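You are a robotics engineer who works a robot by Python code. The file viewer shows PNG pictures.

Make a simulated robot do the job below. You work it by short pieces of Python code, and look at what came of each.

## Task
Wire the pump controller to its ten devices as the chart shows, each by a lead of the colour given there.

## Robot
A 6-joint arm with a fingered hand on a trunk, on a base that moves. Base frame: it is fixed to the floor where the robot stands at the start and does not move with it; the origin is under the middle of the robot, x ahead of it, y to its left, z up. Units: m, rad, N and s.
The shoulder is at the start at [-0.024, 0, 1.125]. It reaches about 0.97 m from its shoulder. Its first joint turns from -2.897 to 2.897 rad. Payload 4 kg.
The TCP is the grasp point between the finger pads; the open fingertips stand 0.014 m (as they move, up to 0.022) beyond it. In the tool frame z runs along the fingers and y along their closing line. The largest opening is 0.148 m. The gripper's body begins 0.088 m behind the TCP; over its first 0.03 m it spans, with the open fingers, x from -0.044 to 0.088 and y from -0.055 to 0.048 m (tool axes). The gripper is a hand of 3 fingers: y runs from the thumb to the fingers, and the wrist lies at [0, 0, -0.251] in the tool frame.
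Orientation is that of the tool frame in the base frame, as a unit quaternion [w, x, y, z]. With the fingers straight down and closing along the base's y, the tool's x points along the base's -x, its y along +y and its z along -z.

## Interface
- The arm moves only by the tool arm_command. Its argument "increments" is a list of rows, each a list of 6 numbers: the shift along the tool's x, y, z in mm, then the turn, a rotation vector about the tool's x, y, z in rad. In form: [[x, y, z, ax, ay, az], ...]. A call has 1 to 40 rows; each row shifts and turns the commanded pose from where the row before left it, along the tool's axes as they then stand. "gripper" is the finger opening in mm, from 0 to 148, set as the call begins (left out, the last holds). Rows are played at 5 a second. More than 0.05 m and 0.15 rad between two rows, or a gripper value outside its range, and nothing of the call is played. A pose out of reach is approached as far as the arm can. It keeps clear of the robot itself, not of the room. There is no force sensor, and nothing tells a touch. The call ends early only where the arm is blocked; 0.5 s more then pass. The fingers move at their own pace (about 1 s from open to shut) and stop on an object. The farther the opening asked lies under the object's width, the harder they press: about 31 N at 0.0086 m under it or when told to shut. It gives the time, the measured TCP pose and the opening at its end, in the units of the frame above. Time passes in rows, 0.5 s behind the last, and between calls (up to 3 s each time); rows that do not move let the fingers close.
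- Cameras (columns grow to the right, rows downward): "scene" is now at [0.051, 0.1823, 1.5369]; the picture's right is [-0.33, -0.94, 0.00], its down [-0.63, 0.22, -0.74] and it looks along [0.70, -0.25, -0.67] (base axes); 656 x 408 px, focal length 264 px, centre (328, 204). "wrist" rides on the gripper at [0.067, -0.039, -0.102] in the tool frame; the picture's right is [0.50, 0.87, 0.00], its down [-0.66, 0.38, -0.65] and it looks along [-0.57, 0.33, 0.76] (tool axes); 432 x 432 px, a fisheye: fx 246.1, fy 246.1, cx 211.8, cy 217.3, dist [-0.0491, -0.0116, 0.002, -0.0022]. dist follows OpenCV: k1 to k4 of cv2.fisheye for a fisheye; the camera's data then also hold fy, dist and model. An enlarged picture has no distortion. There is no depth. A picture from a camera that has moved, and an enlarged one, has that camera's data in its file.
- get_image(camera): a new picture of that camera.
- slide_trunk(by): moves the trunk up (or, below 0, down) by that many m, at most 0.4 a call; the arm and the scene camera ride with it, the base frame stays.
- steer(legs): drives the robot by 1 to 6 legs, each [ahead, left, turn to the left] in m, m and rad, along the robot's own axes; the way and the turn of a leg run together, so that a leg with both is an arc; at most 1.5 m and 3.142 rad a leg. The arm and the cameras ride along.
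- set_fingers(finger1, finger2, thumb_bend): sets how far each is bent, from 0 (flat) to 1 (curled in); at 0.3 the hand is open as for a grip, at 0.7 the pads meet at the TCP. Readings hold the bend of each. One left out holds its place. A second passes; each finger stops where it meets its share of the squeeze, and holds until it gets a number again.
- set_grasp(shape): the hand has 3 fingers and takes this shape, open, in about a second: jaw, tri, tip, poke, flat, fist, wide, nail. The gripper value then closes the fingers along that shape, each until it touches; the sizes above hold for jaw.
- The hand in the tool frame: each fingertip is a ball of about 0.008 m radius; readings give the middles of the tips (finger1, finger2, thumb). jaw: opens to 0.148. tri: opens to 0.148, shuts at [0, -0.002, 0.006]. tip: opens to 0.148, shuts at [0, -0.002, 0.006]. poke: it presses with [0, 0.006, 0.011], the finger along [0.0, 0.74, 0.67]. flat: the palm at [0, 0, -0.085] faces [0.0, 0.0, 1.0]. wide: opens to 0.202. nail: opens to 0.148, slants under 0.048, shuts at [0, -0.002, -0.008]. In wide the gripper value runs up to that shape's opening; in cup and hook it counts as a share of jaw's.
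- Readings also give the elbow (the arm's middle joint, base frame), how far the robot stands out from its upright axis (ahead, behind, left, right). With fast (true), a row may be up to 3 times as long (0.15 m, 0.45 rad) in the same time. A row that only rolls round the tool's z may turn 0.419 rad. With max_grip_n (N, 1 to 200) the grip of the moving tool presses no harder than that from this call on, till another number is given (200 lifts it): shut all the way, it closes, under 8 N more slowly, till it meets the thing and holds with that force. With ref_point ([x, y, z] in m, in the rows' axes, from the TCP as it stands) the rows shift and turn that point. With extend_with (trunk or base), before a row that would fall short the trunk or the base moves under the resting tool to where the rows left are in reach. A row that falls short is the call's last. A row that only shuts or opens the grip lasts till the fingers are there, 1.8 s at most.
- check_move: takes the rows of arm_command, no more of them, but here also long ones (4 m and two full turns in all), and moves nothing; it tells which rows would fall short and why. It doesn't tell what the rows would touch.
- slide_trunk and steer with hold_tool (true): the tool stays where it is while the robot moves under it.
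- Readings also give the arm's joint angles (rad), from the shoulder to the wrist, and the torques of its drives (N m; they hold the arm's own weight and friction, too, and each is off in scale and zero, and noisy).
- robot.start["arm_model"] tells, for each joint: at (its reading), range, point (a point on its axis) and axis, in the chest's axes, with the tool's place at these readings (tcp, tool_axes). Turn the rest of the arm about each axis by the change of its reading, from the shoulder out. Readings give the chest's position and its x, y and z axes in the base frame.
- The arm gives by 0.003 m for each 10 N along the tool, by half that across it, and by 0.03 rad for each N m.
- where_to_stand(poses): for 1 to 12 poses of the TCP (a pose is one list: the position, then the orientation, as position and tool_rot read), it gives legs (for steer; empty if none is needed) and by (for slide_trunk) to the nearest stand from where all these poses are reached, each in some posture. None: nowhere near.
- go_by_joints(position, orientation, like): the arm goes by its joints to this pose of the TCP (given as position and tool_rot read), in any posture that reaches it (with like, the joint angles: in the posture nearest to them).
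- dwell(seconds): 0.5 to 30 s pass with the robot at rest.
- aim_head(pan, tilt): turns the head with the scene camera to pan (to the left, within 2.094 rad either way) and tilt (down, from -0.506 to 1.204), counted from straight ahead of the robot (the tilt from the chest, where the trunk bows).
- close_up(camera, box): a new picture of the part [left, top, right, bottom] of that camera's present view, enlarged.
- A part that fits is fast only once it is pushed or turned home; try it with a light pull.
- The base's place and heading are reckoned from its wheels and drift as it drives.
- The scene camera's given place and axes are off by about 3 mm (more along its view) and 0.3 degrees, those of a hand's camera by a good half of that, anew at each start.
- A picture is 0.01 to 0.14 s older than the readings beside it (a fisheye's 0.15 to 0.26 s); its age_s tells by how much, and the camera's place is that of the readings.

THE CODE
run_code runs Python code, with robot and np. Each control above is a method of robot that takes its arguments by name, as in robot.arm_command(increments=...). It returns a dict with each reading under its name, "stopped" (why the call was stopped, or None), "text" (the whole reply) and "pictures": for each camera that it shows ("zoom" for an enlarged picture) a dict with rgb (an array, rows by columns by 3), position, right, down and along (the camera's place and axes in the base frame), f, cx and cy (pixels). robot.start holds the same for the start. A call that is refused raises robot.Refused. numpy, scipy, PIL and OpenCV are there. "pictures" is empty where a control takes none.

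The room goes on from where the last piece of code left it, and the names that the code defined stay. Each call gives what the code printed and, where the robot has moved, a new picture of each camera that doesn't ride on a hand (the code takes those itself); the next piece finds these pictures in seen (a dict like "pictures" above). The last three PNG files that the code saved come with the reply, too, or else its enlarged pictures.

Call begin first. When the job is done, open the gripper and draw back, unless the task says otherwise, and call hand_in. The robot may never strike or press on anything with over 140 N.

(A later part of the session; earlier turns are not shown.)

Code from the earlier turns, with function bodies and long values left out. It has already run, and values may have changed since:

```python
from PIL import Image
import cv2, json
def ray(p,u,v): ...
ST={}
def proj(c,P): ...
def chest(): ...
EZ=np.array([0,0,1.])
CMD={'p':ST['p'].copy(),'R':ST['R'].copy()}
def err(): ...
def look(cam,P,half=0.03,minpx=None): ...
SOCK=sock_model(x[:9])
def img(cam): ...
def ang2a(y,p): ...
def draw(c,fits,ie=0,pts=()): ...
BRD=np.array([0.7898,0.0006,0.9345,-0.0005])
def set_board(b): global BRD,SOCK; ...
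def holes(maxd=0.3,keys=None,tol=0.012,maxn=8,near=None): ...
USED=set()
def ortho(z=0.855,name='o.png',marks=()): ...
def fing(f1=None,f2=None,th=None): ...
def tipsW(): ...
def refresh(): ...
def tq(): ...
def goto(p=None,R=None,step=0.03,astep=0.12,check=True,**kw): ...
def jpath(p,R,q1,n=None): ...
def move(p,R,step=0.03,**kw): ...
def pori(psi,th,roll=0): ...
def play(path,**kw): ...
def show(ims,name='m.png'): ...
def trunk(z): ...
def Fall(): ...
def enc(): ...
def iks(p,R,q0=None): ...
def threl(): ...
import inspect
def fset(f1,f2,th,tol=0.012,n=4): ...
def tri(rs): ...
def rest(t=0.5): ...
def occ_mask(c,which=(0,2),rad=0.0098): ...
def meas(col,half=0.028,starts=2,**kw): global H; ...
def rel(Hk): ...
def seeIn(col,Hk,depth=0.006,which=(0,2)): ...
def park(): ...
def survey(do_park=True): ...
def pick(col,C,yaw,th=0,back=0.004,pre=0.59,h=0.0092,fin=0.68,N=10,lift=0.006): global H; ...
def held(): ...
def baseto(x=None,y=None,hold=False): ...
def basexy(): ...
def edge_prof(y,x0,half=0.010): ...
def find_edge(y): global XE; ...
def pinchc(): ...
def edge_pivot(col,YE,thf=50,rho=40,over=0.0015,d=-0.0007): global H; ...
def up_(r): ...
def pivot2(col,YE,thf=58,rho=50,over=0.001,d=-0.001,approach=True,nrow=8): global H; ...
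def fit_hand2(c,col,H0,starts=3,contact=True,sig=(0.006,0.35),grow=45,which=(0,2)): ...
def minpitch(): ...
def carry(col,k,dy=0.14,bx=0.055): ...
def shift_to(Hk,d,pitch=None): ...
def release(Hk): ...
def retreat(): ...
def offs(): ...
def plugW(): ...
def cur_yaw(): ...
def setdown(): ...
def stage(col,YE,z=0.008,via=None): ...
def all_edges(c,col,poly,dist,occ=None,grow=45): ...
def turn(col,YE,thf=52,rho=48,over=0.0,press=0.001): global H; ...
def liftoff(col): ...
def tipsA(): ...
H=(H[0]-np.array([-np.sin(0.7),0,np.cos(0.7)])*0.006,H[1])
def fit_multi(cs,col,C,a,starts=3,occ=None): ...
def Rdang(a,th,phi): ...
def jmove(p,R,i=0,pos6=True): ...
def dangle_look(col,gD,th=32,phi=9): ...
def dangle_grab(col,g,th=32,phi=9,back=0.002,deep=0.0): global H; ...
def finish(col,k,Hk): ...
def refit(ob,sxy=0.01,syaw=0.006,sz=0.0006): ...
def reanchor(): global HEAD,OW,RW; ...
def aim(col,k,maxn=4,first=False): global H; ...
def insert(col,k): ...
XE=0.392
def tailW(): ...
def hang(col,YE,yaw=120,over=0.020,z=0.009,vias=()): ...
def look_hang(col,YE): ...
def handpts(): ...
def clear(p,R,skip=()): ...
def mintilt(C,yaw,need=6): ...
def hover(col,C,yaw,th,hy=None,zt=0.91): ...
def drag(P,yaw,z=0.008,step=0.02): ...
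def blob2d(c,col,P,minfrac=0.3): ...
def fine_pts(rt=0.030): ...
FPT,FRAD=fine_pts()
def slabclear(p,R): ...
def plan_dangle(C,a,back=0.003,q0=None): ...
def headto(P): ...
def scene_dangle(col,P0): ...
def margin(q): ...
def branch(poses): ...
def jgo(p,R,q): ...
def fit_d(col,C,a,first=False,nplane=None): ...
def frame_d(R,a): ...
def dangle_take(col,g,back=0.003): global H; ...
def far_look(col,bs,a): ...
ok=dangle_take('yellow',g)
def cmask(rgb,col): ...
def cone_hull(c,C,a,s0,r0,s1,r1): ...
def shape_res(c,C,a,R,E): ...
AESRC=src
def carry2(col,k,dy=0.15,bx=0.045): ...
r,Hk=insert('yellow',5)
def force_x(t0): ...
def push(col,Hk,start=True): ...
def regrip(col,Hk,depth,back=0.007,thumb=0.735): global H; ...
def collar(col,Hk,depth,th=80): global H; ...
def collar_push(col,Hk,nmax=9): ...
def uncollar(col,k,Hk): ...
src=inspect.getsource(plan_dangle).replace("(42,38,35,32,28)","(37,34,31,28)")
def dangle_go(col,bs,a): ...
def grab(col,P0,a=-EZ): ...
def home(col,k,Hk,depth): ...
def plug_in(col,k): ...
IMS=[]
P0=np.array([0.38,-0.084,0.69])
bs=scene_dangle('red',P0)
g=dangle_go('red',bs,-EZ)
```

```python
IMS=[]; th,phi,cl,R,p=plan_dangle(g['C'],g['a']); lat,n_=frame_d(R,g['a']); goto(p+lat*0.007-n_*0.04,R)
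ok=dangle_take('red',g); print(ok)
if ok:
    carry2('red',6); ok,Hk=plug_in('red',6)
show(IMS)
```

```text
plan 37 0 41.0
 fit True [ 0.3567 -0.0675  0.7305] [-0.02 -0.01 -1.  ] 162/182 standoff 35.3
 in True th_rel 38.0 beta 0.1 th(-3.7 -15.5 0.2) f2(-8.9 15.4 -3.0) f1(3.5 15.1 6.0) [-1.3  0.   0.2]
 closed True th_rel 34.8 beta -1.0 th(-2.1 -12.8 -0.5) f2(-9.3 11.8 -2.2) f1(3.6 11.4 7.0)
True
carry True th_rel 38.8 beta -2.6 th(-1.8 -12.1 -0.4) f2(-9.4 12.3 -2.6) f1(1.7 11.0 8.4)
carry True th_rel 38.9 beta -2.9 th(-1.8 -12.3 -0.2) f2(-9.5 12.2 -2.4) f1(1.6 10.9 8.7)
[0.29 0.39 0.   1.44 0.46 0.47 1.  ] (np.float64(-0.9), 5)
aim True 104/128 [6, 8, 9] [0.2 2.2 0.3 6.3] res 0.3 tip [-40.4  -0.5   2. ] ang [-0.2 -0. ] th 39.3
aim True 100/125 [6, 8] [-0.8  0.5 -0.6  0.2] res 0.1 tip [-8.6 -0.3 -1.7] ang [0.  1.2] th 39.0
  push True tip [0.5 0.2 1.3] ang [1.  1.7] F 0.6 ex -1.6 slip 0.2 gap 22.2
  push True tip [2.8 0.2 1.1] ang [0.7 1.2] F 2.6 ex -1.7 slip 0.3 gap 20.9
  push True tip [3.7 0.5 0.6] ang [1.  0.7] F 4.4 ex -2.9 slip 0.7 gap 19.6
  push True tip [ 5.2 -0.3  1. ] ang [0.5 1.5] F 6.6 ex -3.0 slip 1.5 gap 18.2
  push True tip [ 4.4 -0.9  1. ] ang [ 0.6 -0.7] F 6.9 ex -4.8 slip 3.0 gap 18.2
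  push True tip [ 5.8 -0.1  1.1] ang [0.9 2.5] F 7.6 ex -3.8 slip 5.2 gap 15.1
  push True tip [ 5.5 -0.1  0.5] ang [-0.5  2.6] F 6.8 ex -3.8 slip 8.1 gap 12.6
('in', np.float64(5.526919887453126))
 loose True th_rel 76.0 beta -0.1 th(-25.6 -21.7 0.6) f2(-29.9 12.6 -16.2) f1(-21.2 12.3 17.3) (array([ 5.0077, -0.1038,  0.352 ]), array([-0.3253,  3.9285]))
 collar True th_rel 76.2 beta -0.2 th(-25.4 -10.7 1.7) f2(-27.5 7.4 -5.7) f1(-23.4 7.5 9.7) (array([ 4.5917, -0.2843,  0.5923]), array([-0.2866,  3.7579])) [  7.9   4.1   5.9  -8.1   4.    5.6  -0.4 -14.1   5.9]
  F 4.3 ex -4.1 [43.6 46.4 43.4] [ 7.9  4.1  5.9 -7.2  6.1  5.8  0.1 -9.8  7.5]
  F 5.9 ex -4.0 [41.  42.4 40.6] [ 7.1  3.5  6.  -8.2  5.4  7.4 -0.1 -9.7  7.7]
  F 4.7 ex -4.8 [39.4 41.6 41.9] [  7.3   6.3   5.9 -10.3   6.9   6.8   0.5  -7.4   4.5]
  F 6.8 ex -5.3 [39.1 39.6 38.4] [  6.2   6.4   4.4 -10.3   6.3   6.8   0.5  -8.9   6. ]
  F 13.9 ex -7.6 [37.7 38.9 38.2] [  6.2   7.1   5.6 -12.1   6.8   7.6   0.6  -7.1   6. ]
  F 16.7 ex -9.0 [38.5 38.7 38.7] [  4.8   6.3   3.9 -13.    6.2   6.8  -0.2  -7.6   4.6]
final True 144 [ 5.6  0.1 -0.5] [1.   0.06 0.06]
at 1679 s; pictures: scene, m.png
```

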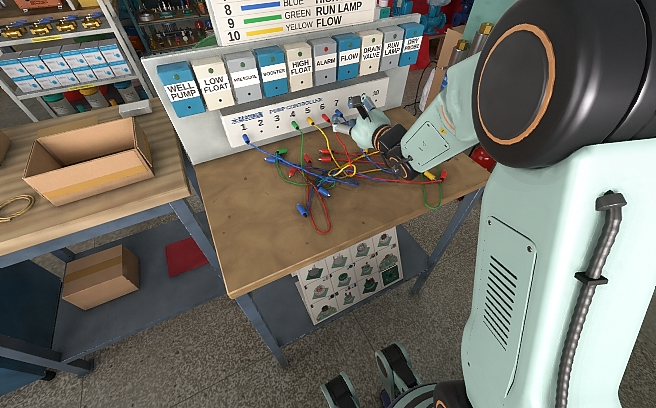

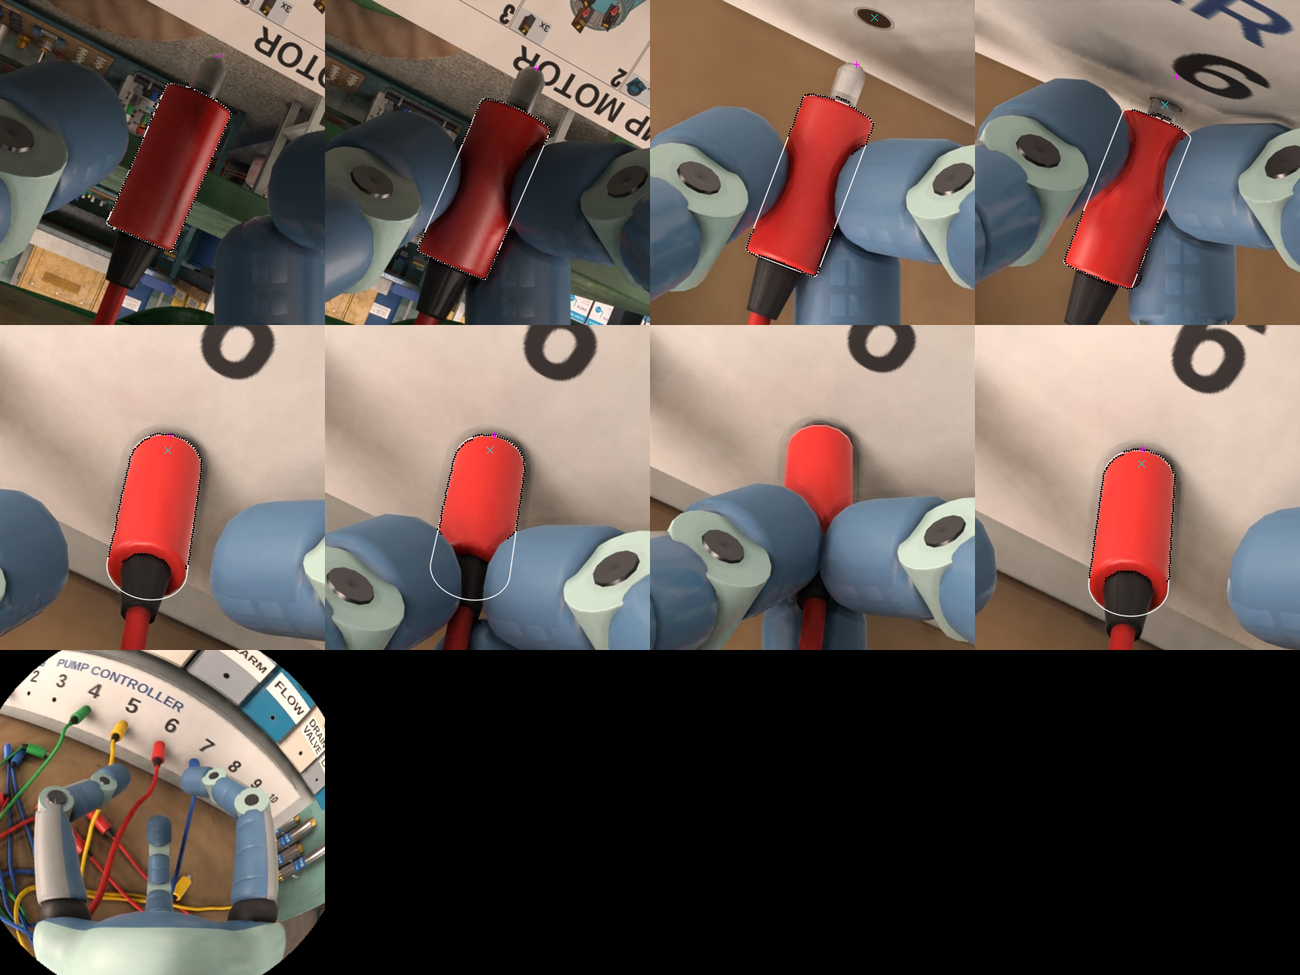

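```python
def collar2(col,k,depth,th=87,Fmax=26):
    global H
    n=ang2a(BRD[3],0); Hk=SOCK[k].copy(); l=np.array([-n[1],n[0],0])
    Pc=np.array([0,-0.003,0.006]); P=Hk+n*(depth*1e-3-0.0393-0.0095); R=pori(np.degrees(BRD[3]),th)
    goto(P-R@Pc-EZ*0.001,R,step=0.012); rest()
    C=Hk+n*(depth*1e-3-0.0243); H=(ST['R'].T@(C-ST['p']),ST['R'].T@n); g,c=meas(col,starts=2,contact=False,sig=(0.003,0.15)); IMS.append(draw(c,[g],pts=[Hk])); d,an=rel(Hk); print(' loose',g['ok'],np.round(d,1),np.round(an,1))
    off=np.zeros(3)
    if g['ok']: off=l*np.clip(d[1],-2,2)*0.7e-3+EZ*np.clip(d[2],-2,2)*0.5e-3
    goto(CMD['p']+0.7*(P+off-ST['R']@Pc-ST['p'])+EZ*0.0003,R,check=False,max_grip_n=6); fing(0.70,0.70,0.69); refresh(); t0=tq().copy(); ok=False; wig=0
    for i in range(14):
        gap=((Hk-tipsW())@n)*1e3; F=force_x(t0)[0]; ex=err()[0][0]; print('  F %.1f ex %.1f'%(F,ex),np.round(gap,1),np.round(pinchc()*1e3,1))
        if gap.mean()<36.3 and F>13: ok=True; break
        if F>Fmax or ex<-12 or (F>13 and wig==0):
            if wig>=2: break
            p0=CMD['p'].copy(); play([(p0+0.002*(l*np.cos(t)+EZ*np.sin(t)),R) for t in np.linspace(0,2*np.pi,7)]+[(p0,R)]); wig+=1; print('  wiggle')
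        else: goto(CMD['p']+n*(0.004 if gap.mean()>44 else 0.0025),check=False)
        refresh()
    return ok
IMS=[]; fing(0.62,0.62,0.60); Hk=SOCK[6].copy(); n=ang2a(BRD[3],0)
goto(Hk-n*0.11-CMD['R']@np.array([0,-0.003,0.006])); ok=collar2('red',6,5.6); print(ok); IMS.append(look('scene',Hk-n*0.03,0.05)); uncollar('red',6,Hk); show(IMS)
```

```text
loose True [ 5.   0.1 -0.5] [3.  3.5]
  F 0.0 ex 0.5 [40.2 42.2 40.9] [-0.3 -4.9  6.9]
  F -0.8 ex -0.2 [38.3 39.8 40. ] [-0.5 -2.6  6.6]
  F 2.8 ex -2.3 [39.2 39.6 40.3] [-0.2 -2.2  5.9]
  F 8.8 ex -3.8 [38.2 38.1 38.3] [-0.7 -3.2  6.5]
  F 10.8 ex -6.5 [38.5 38.2 39.2] [-0.9 -2.6  6.2]
  F 12.5 ex -5.8 [35.3 34.6 35.9] [-1.1 -2.   6.3]
  F 10.9 ex -7.0 [34.  33.3 34.7] [-1.1 -2.   6.3]
  F 17.6 ex -9.1 [33.6 32.9 34.3] [-1.1 -2.   6.3]
True
final True 129 [ 9.8 -0.8  0.4] [1.   0.03 0.05]
at 1696 s; pictures: scene, m.png
```

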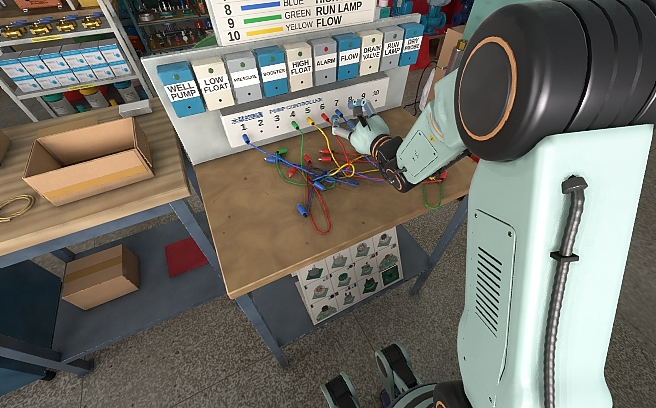

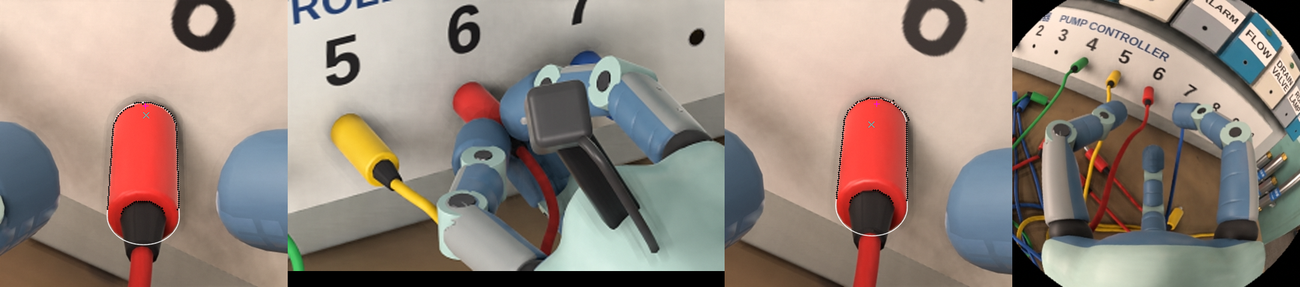

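```python
def home(col,k,Hk,depth):
    n=ang2a(BRD[3],0); goto(CMD['p']+n*(err()[0][0]*1e-3-0.0005),check=False); fing(0.63,0.63,0.60)
    Pc=np.array([0,-0.003,0.006]); P=Hk+n*(depth*1e-3-0.0393-0.012); R0=CMD['R']; goto(P-R0@Pc-EZ*0.002,R0,check=False,step=0.008)
    ok=collar2(col,k,depth); uncollar(col,k,Hk); return ok
def plug_in(col,k):
    goto(max_grip_n=18,check=False); fing(None,None,0.73)
    r,Hk=insert(col,k)
    if r[0]=='miss':
        goto(CMD['p']+[-0.04,0,0],check=False); r,Hk=insert(col,k)
    if r[0]!='in' or r[1]<2.3: print('NOT IN',r); return False,Hk
    if r[1]>8.3:
        dep=finish(col,k,Hk)
        if dep>8.2: retreat(); return True,Hk
        r=('in',dep)
    return home(col,k,Hk,r[1]),Hk
def park():
    cp=chest()[0]; p=np.array([cp[0]+0.42,cp[1]-0.36,1.05]); R=pori(-20,10); q=[s for s in iks(p,R) if s[5]>0][0]
    if CMD['p'][2]<0.99: goto([CMD['p'][0],CMD['p'][1],1.0])
    if ST['q'][5]<0.15 or abs(ST['q'][4])>1.3:
        p1=np.array([max(CMD['p'][0],cp[0]+0.55),CMD['p'][1],1.02]); p1[0]=min(p1[0],0.66); jgo(p1,pori(0,25),[s for s in iks(p1,pori(0,25)) if s[5]>0][0])
    move(p,R)
baseto(-0.02,0.0); L=survey()
```

```text
red [0.712 0.073] -3 1149
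red [0.716 0.011] 4 1022
red [0.679 0.024] 57 1713
red [0.674 0.136] -37 1317
red [ 0.466 -0.25 ] -51 1102
blue [0.754 0.174] -165 1728
blue [0.624 0.077] 50 1974
blue [0.587 0.094] -161 1521
blue [0.526 0.168] 11 1218
green [0.778 0.13 ] -88 1715
green [ 0.628 -0.301] -39 1121
green [ 0.601 -0.324] -36 1149
yellow [ 0.67  -0.112] -33 1147
yellow [ 0.652 -0.243] -75 1708
yellow [0.629 0.011] -74 1363
yellow [ 0.63  -0.026] -76 693
yellow [ 0.482 -0.211] -176 1528
at 1707 s; pictures: scene, o.png
```

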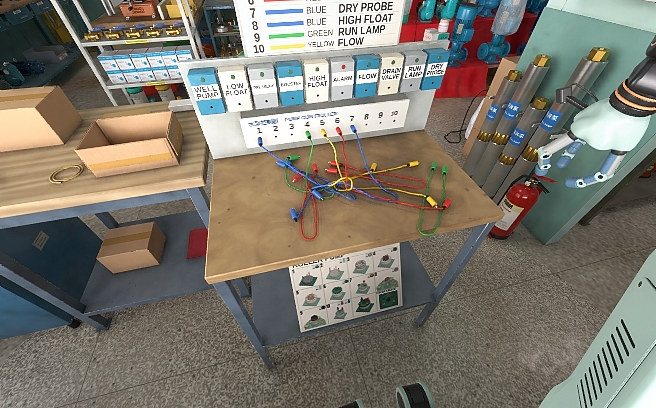

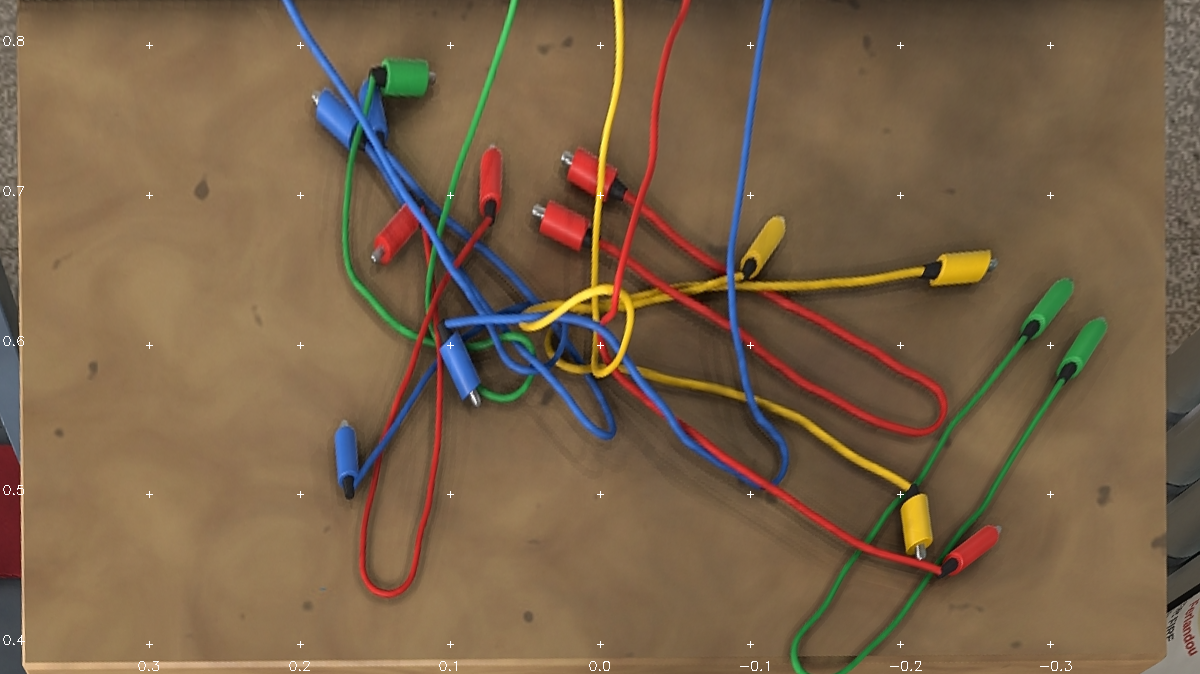

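```python
headto([0.6,0]); z=look('scene',[0.62,0.03,0.87],0.11); Image.fromarray(cv2.resize(z['rgb'],None,fx=2,fy=2,interpolation=cv2.INTER_CUBIC)).save('a.png')
move([0.50,0.03,1.04],pori(-10,8)); rest(); z=look('wrist',[0.61,0.04,0.86],0.11); Image.fromarray(cv2.resize(z['rgb'],None,fx=2.3,fy=2.3,interpolation=cv2.INTER_CUBIC)).save('b.png')
```

```text
at 1712 s; pictures: scene, a.png, b.png
```

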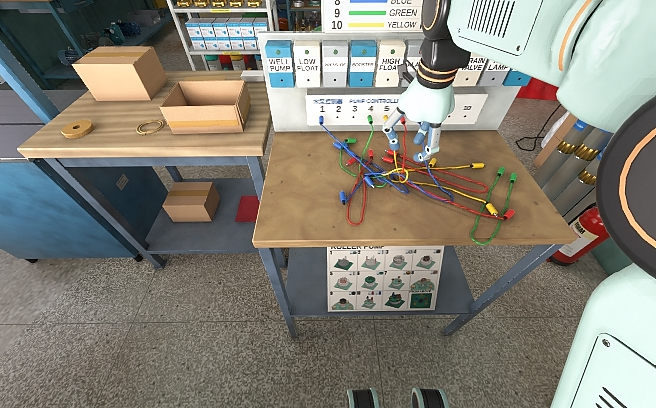

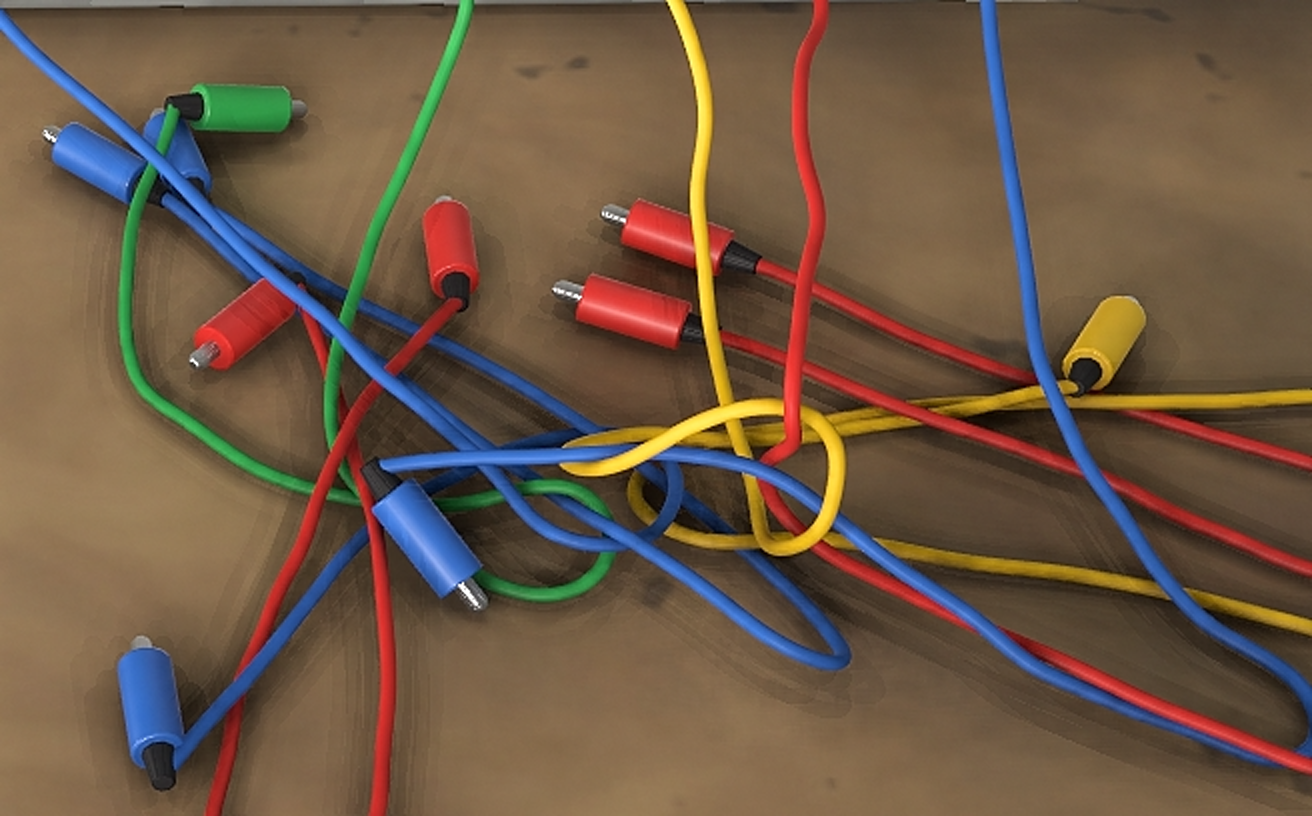

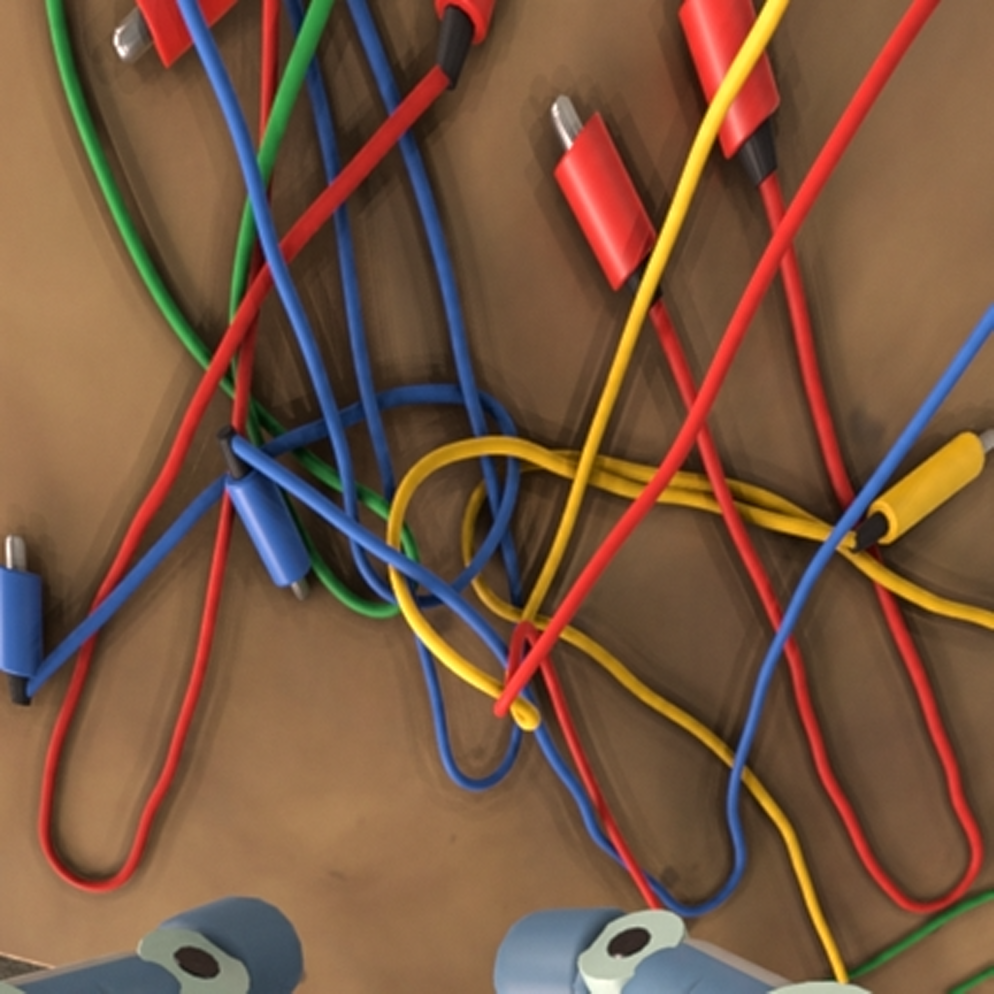

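```python
IMS=[]; baseto(0.02,-0.15); C=[0.601,-0.324]
ok=pick('green',C,-37,th=0,back=0.003,lift=0.012)
ok=ok and hang('green',-0.30,-65,over=0.045,z=0.02,vias=[(0.52,-0.345,-60)])
goto(CMD['p']+[0,0,0.05]); IMS.append(look('scene',[0.39,-0.28,0.82],0.13)); show(IMS)
```

```text
hover C [ 0.5935 -0.3225  0.8548] yaw -33.2 pitch 0.2 n 136 med 0.09
pick True z 8.5 th_rel 2.5 beta -0.2 th(-3.9 -14.6 1.4) f2(-10.7 11.9 4.6) f1(3.8 12.2 4.5) [11.6 10.9 10.8] [ 9.5 10.4  9.8]
hang True True th_rel 0.9 beta 1.6 th(-4.7 -14.2 1.0) f2(-9.8 11.7 5.4) f1(4.0 12.3 4.0) [ 0.3487 -0.3012  0.8576]
at 1737 s; pictures: scene, m.png
```

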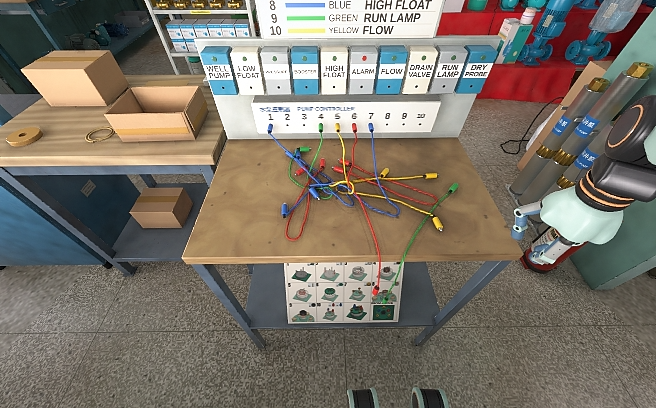

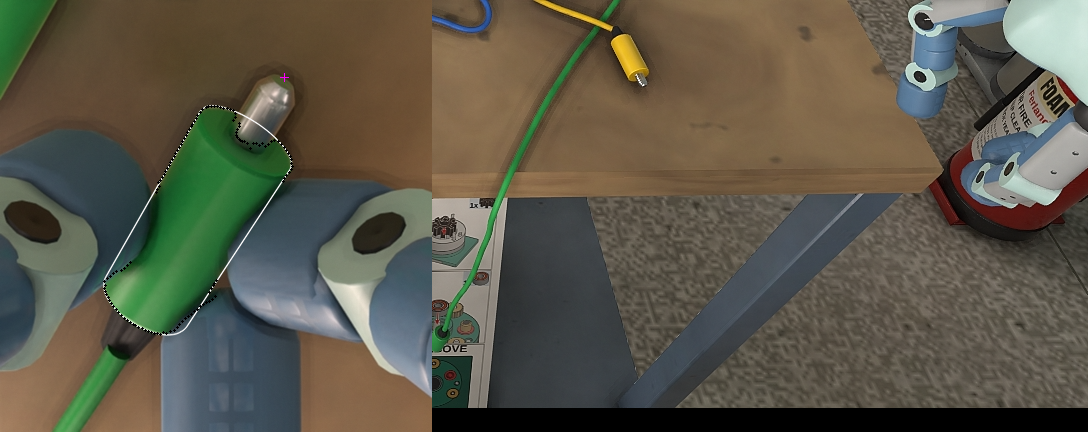

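```python
IMS=[]; headto([0.39,-0.13]); s=img('scene'); z1=look('scene',[0.39,-0.12,0.66],0.2); 
bg=scene_dangle('green',np.array([0.375,-0.15,0.62])); br=scene_dangle('red',np.array([0.375,-0.11,0.66])); print(bg and bg['P'],br and br['P'])
baseto(-0.10,0.10); headto([0.39,-0.13]); z2=look('scene',[0.39,-0.12,0.66],0.2)
for col,b in (('green',bg),('red',br)):
    if b:
        z=look('scene',b['P'],0.09); b2=blob2d(z,col,b['P']); print(col,b2 and tri([(b['o'],b['d']),(b2['o'],b2['d'])]))
show([z1,z2]); ortho()
```

```text
[ 0.374  -0.1009  0.6228] [ 0.374  -0.0707  0.7001]
green (array([ 0.4057, -0.1182,  0.5415]), [np.float64(0.0010744503195668637), np.float64(0.0010744503195668571)])
red (array([ 0.3648, -0.0652,  0.7246]), [np.float64(0.001209799082600677), np.float64(0.0012097990826007595)])
at 1746 s; pictures: scene, m.png, o.png
```

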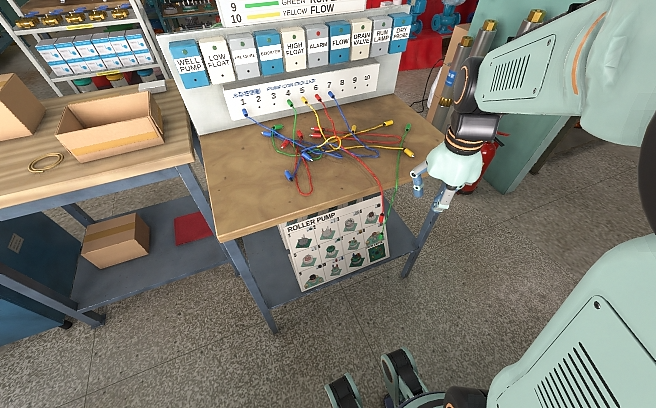

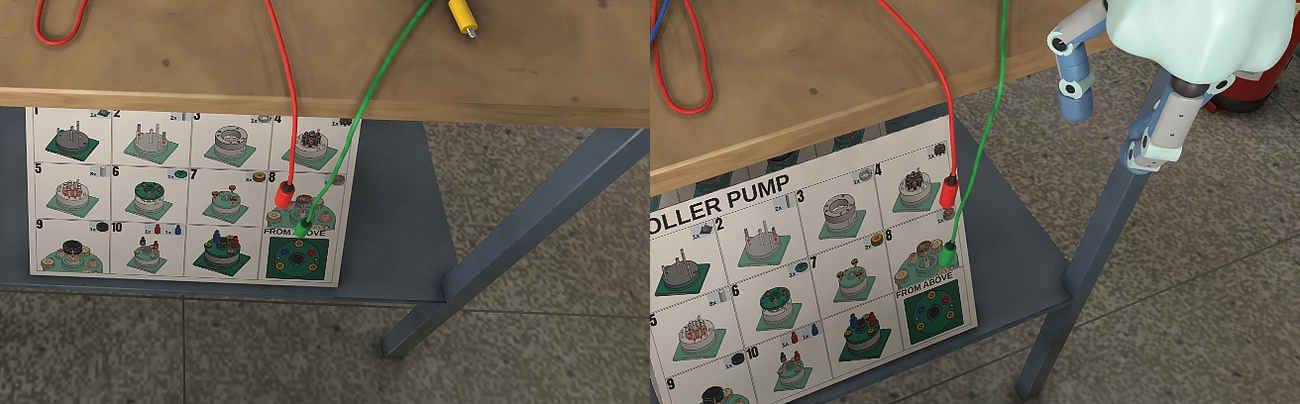

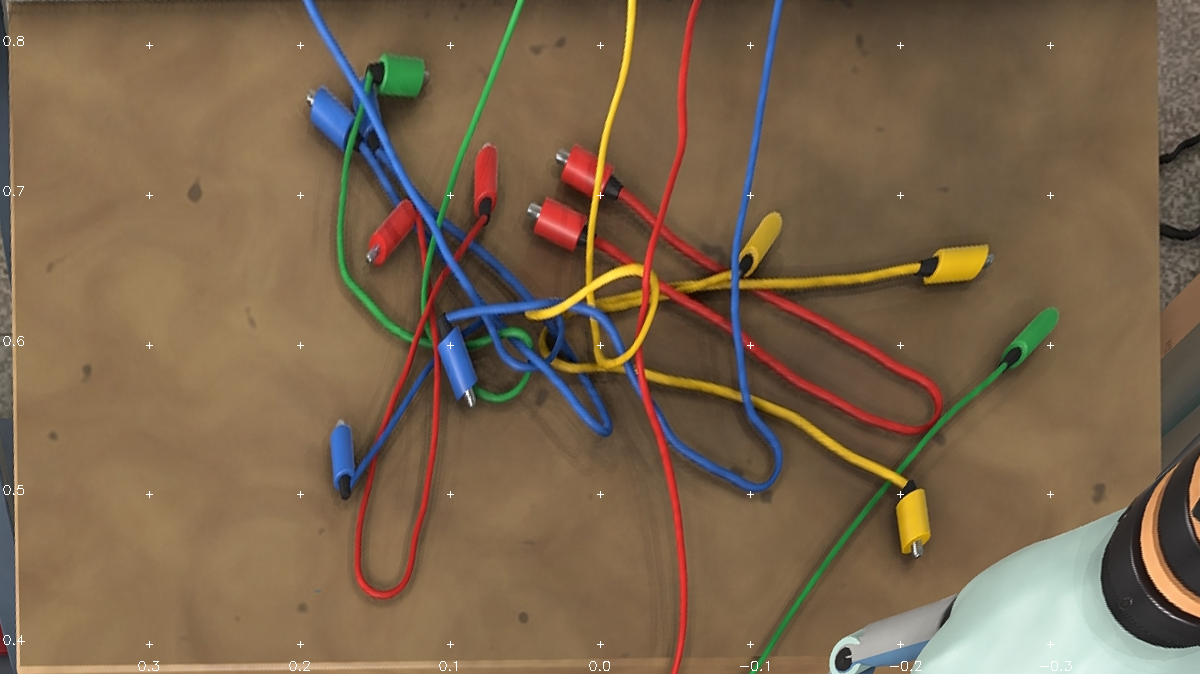

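```python
sc=656/650.
for (u1,v1),(u2,v2) in (((328,121),(227,170)),((337,287),(327,327)),((271,176),(237,243))):
    print(tri([ray(z1,u1*sc,v1*sc),ray(z2,u2*sc,v2*sc)]))
IMS=[]; goto([0.45,-0.2,0.98]); baseto(0.06,-0.2); C=[0.604,-0.288]
ok=pick('green',C,-40,th=7,back=0.003,lift=0.004)
if ok:
    print(clear(np.array([0.70,-0.345,0.865]),pori(-40,7))); drag([0.70,-0.345],-35,0.005); print(held()); setdown(); fing(None,None,0.57); goto(CMD['p']+[-0.01,0,0.04]); goto(CMD['p']+[-0.1,0,0.05])
headto([0.39,-0.15]); IMS.append(look('scene',[0.45,-0.2,0.78],0.25)); show(IMS)
```

```text
(array([ 0.6797, -0.2149,  0.3268]), [np.float64(0.02184036499737216), np.float64(0.021840364997372096)])
(array([ 0.4184, -0.2104,  0.3111]), [np.float64(0.00040433453237783237), np.float64(0.0004043345323778956)])
(array([ 0.5183, -0.113 ,  0.4273]), [np.float64(0.002264455612958993), np.float64(0.002264455612959223)])
hover C [ 0.603  -0.2843  0.8566] yaw -43.2 pitch -0.0 n 135 med 0.04
pick True z 1.6 th_rel 6.8 beta 1.9 th(-3.7 -13.3 2.0) f2(-9.9 12.4 5.4) f1(5.1 11.1 6.5) [12.2 10.3 12.1] [10.  11.9 13.7]
(np.float64(-2.9), 'panel')
True
at 1773 s; pictures: scene, m.png
```

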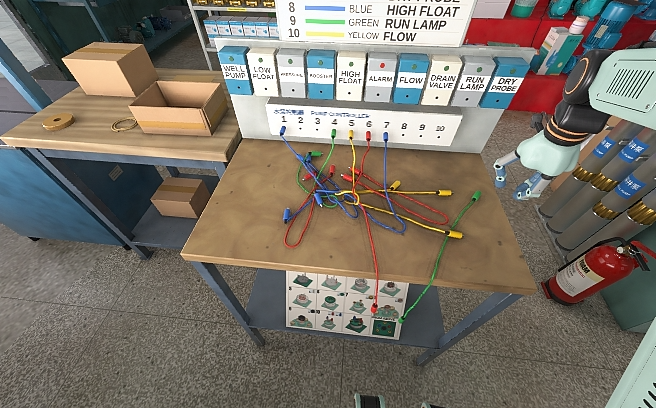

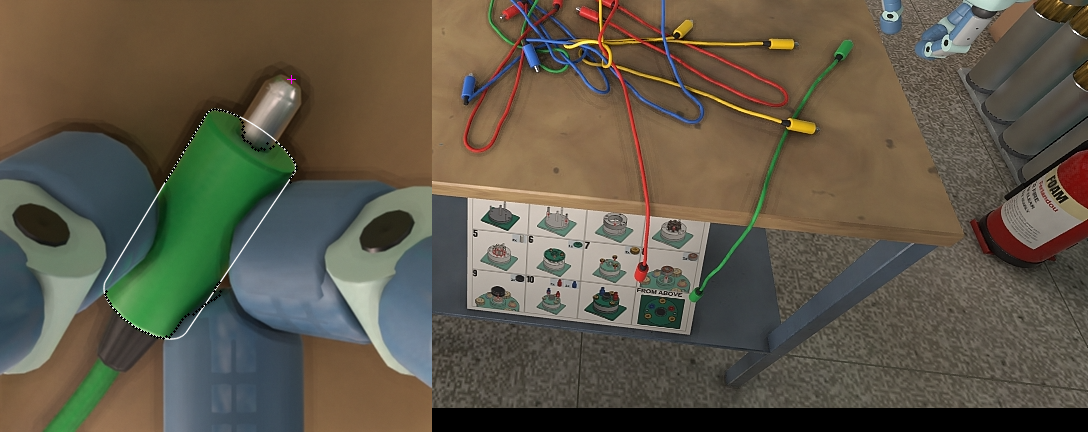

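```python
IMS=[]; bg=scene_dangle('green',np.array([0.38,-0.14,0.62])); IMS=[]
goto([0.48,-0.25,0.97]); baseto(-0.11,0.12); trunk(0.88); headto([0.39,-0.14])
bs=scene_dangle('green',np.array([0.38,-0.14,0.62])); P,e=tri([(bg['o'],bg['d']),(bs['o'],bs['d'])]); print(P,e); bs['P']=bs['o']+bs['d']*((P-bs['o'])@bs['d'])
g=dangle_go('green',bs,-EZ); show(IMS)
```

```text
[ 0.4085 -0.1628  0.5556] [np.float64(0.002453321357290079), np.float64(0.002453321357290115)]
 plan 37 0 169.1 margin 0.38 [ 0.73  0.61  0.    2.17 -0.89 -0.92 -1.27]
Traceback (most recent call last):
  File "code184", line 4, in <module>
    g=dangle_go('green',bs,-EZ); show(IMS)
  File "code175", line 6, in dangle_go
    fset(0.705,0.705,0.55,tol=0.016,n=3); up=np.array([-0.03,0,max(0.02,0.90-pre[2])]); m,q=branch([(pre+up,R),(pre,R),(pl,R),(p,R)]); jgo(pre+up,R,q)
                                                                                                                                       ~~~^^^^^^^^^^^^
  File "code165", line 13, in jgo
    if path is None: raise RuntimeError('no joint path')
                     ^^^^^^^^^^^^^^^^^^^^^^^^^^^^^^^^^^^
RuntimeError: no joint path
at 1782 s; pictures: scene, 3055_zoom.png, 3061_zoom.png
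```

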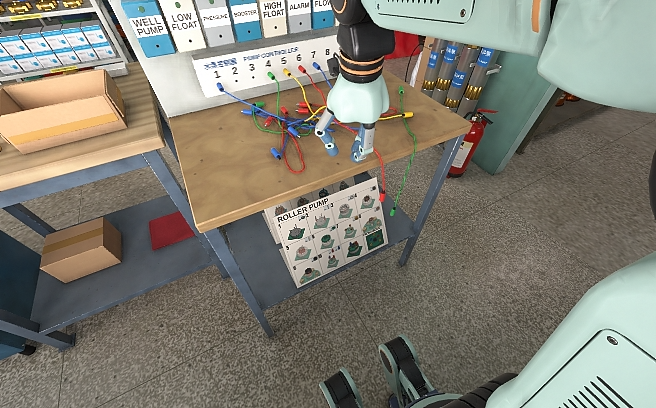

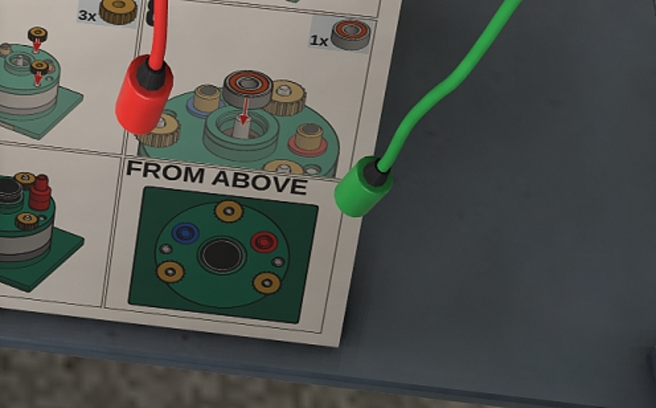

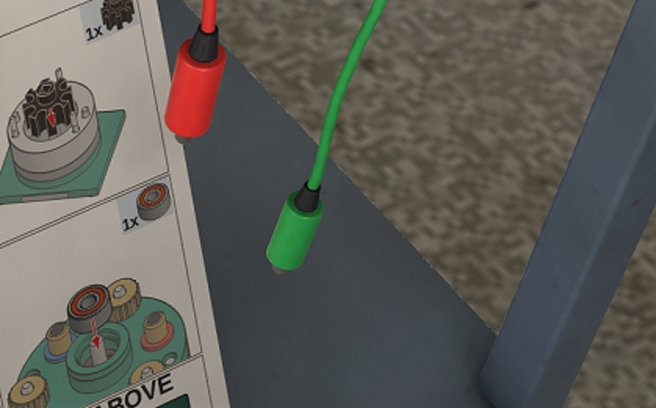

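```python
print(CMD['p'],np.round(ST['q'],2))
P=bs['P']; th,phi,cl,R,p=plan_dangle(P,-EZ); lat,n_=frame_d(R,-EZ); pre=P-R@np.array([0.028,-0.022,0.075]); pl=p+lat*0.007-n_*0.045; print(pre)
goto([0.31,-0.22,0.88]); print(np.round(ST['q'],2))
for up in ([-0.02,-0.04,0.12],[-0.02,-0.04,0.08],[-0.03,-0.04,0.04],[-0.03,-0.06,0.0]):
    up=np.array(up); m,q=branch([(pre+up,R),(pre,R),(pl,R),(p,R)]); path=jpath(pre+up,R,q)
    print(up,round(m,2),np.round(q,2),path and (len(path),min(slabclear(*x) for x in path),max((x[0]+FPT@x[1].T)[:,1].max() for x in path)))
```

```text
[0.3225 0.0836 0.9709] [ 0.1  -0.16  0.    1.66 -0.03  1.3   2.06]
[ 0.3675 -0.1396  0.6236]
[0.79 0.23 0.   1.46 0.21 1.17 1.31]
[-0.02 -0.04  0.12] 0.38 [ 0.89  0.34  0.    2.16 -1.26 -0.85 -0.9 ] (34, np.float64(26.026529804005023), np.float64(-0.08053559333928353))
[-0.02 -0.04  0.08] 0.39 [ 0.87  0.44  0.    2.16 -1.17 -0.87 -1.02] (34, np.float64(21.343498775125326), np.float64(-0.08187525835416685))
[-0.03 -0.04  0.04] 0.39 [ 0.87  0.53  0.    2.17 -1.09 -0.92 -1.15] (34, np.float64(22.17397874501162), np.float64(-0.08315096981667769))
[-0.03 -0.06  0.  ] 0.39 [ 0.88  0.66  0.    2.09 -1.07 -0.95 -1.2 ] (34, np.float64(20.296309140871784), np.float64(-0.09233417710757866))
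at 1785 s; pictures: scene
```

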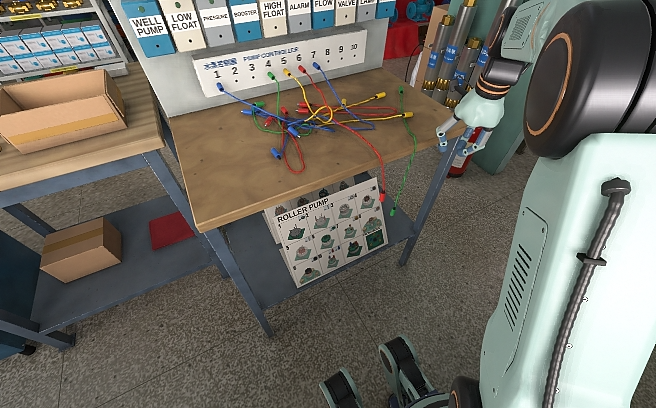

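```python
IMS=[]; fset(0.705,0.705,0.55,tol=0.016,n=2); goto([0.28,-0.23,0.86])
up=np.array([-0.07,-0.05,0.02]); m,q=branch([(pre+up,R),(pre,R),(pl,R),(p,R)]); print(m,np.round(q,2)); jgo(pre+up,R,q)
rest(); c=look('wrist',P,0.08); b=blob2d(c,'green',P); IMS.append(c); print(b and tri([(b['o'],b['d']),(bs['o'],bs['d'])])); IMS.append(img('wrist')); show(IMS)
```

```text
0.3576094470832354 [ 0.95  0.59  0.    2.21 -1.12 -0.99 -1.23]
(array([ 0.4059, -0.1564,  0.564 ]), [np.float64(1.602844273890287e-05), np.float64(1.6028442738758357e-05)])
at 1794 s; pictures: scene, m.png
```

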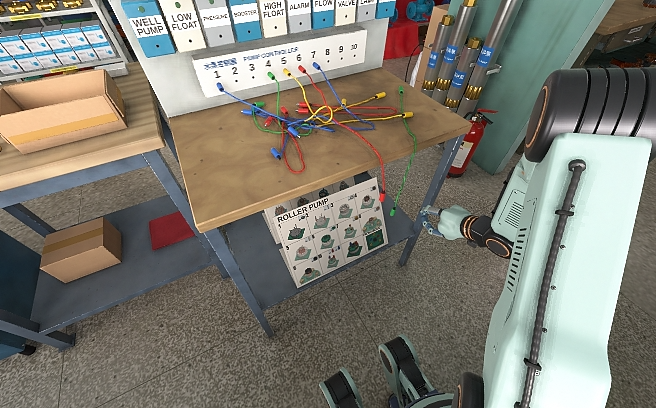

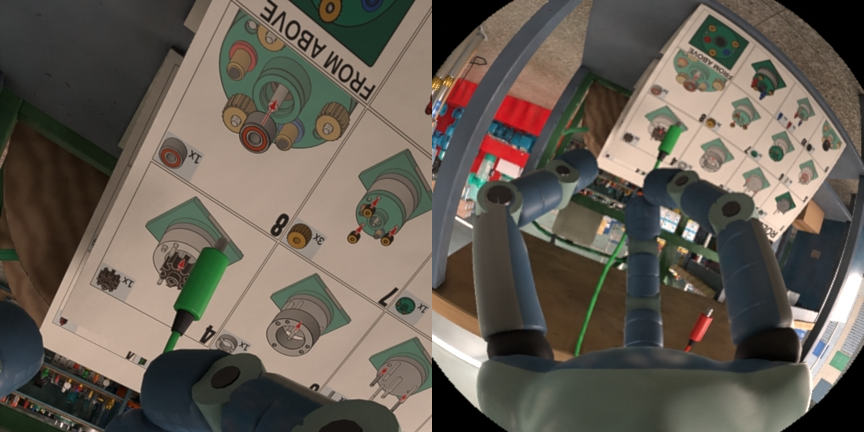

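```python
_cm1=cmask
def cmask(rgb,col):
    m=_cm1(rgb,col)
    if col=='green':
        h=cv2.cvtColor(cv2.GaussianBlur(rgb.astype(np.float32)/255,(0,0),1.1),cv2.COLOR_RGB2HSV); Hh,S,V=h[...,0],h[...,1],h[...,2]*255
        m=m&((Hh<143)&((S>.42)|(V>125))).astype(np.uint8)
    return m
IMS=[]; P=np.array([0.4059,-0.1564,0.564]); g=fit_d('green',P,-EZ)
th,phi,cl,R,p=plan_dangle(g['C'] if g['ok'] else P,g['a'] if g['ok'] else -EZ); lat,n_=frame_d(R,g['a']); goto(p+lat*0.007-n_*0.05,R); goto(p+lat*0.007-n_*0.035,R); rest(); g=fit_d('green',g['C'],g['a'])
ok=g['ok'] and dangle_take('green',g); print(ok); show(IMS)
```

```text
fit True [ 0.4036 -0.1576  0.5665] [-0.01  0.06 -1.  ] 162/169 standoff -11.6
 fit True [ 0.4031 -0.1578  0.567 ] [ 0.    0.06 -1.  ] 174/182 standoff -11.1
 plan 37 0 144.3
 fit True [ 0.4024 -0.1586  0.5682] [-0.01  0.06 -1.  ] 119/142 standoff -10.4
 in True th_rel 37.6 beta 1.1 th(-3.3 -15.0 -1.6) f2(-9.8 16.2 -5.8) f1(3.9 16.2 3.7) [1.1 0.1 0. ]
 closed True th_rel 38.6 beta -1.8 th(-3.5 -13.3 1.6) f2(-12.2 11.1 -1.1) f1(-1.2 10.8 8.8)
True
at 1803 s; pictures: scene, m.png
```

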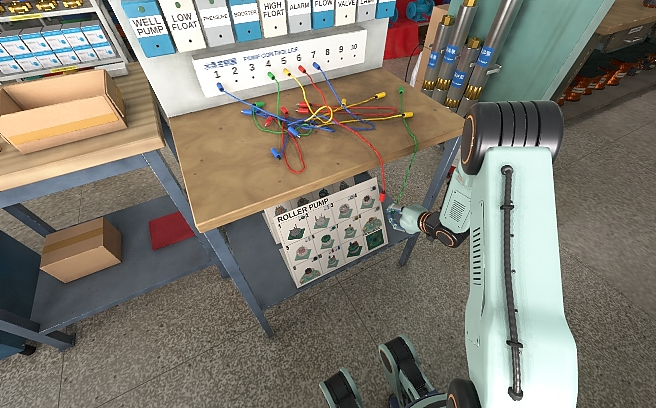

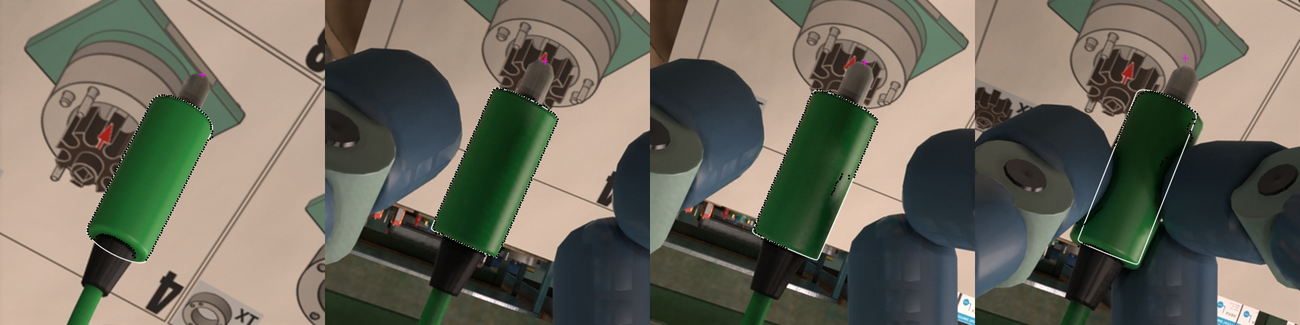

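```python
IMS=[]; goto([0.335,-0.19,0.60]); trunk(0.975); goto([0.345,-0.20,0.80])
carry2('green',9); ok,Hk=plug_in('green',9); print(ok); show(IMS)
```

```text
carry True th_rel 52.2 beta 1.5 th(-3.0 -12.7 0.5) f2(-9.5 11.7 -4.4) f1(-0.5 10.7 7.6)
carry True th_rel 54.7 beta 1.6 th(-3.1 -12.8 0.8) f2(-9.3 11.6 -4.4) f1(-2.0 9.7 8.2)
[ 0.34  0.37  0.    1.67  1.71  0.33 -0.29] (np.float64(8.3), 'panel')
aim False 0/0 [] [0. 0. 0. 0.] res -1.0 tip [-40.4  -2.1   0.1] ang [-0.1  0.6] th 54.7
NOT IN ('nofit', 0)
False
at 1832 s; pictures: scene, m.png
```

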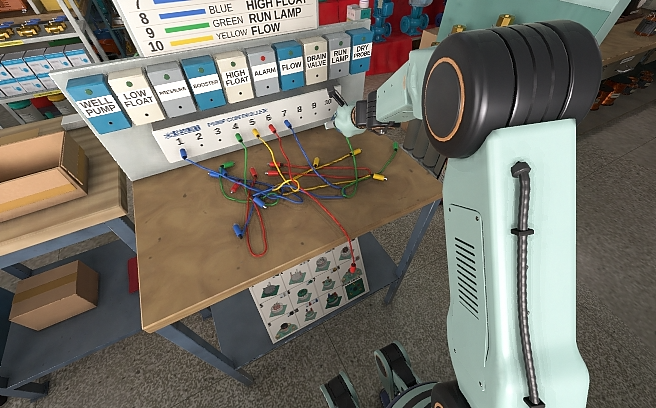

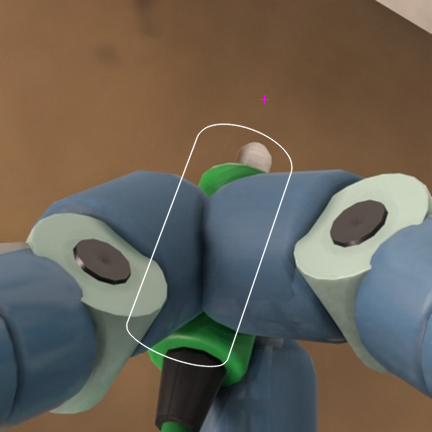

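```python
print(Fall(),ST['r']['bend'],basexy()); refresh(); w=img('wrist'); im=w['rgb'].copy()
for k in (8,9,10): cv2.drawMarker(im,tuple(np.round(proj(w,SOCK[k])[0]).astype(int)),(0,255,255),cv2.MARKER_TILTED_CROSS,7,1)
show([im,look('scene',ST['p'],0.06)])
```

```text
[  6.   -3.    3.  -14.    8.8  10.5   0.5 -11.5   6.7] [0.72, 0.64, 0.69] [ 0.0439 -0.0164]
at 1832 s; pictures: m.png
```

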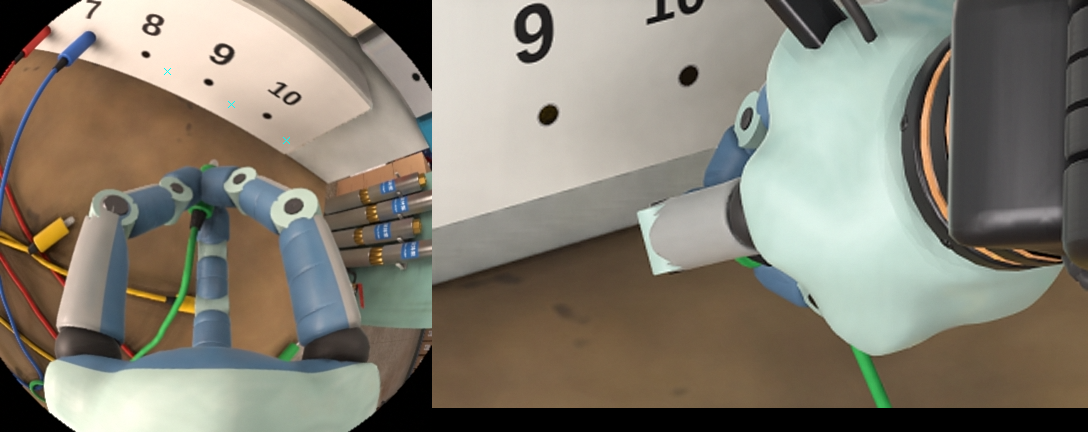

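```python
set_board(np.array(BRD)+[0,0.022,0,0]); ob=holes(near=SOCK[9],maxn=5,tol=0.018); print([o[0] for o in ob],refit(ob,0.02,0.02),BRD); reanchor()
KOPEN=0.0052; exec(AESRC.replace("int(0.0052*","int(KOPEN*").replace("len(P)<100","len(P)<60"))
KOPEN=0.002; t=np.radians(58); H=(np.array([-0.004,-0.003,0.012]),np.array([np.cos(t),0.05,np.sin(t)])/np.linalg.norm([1,0.05]))
_om=occ_mask
def occ_mask(c,which=(0,2),rad=None): return _om(c,which,rad or ORAD)
ORAD=0.008; g,c=meas('green',starts=3); print(g['ok'],g['n'],len(g['E'][0]),enc(),H); KOPEN=0.0052; ORAD=0.0098
Image.fromarray(cv2.resize(np.array(draw(c,[g])),None,fx=2,fy=2,interpolation=cv2.INTER_CUBIC)).save('m.png')
```

```text
[9, 8, 10] (np.float64(0.1465204385939225), array([ 0.0052, -0.0013,  0.0001,  0.0205])) [0.7949 0.0212 0.9354 0.0207]
True 66 115 th_rel 64.4 beta 1.5 th(-6.2 -10.7 9.2) f2(-8.8 9.7 -5.5) f1(-7.1 -2.1 15.7) (array([-0.0051, -0.0008,  0.0162]), array([0.4321, 0.0117, 0.9018]))
at 1832 s; pictures: m.png
```

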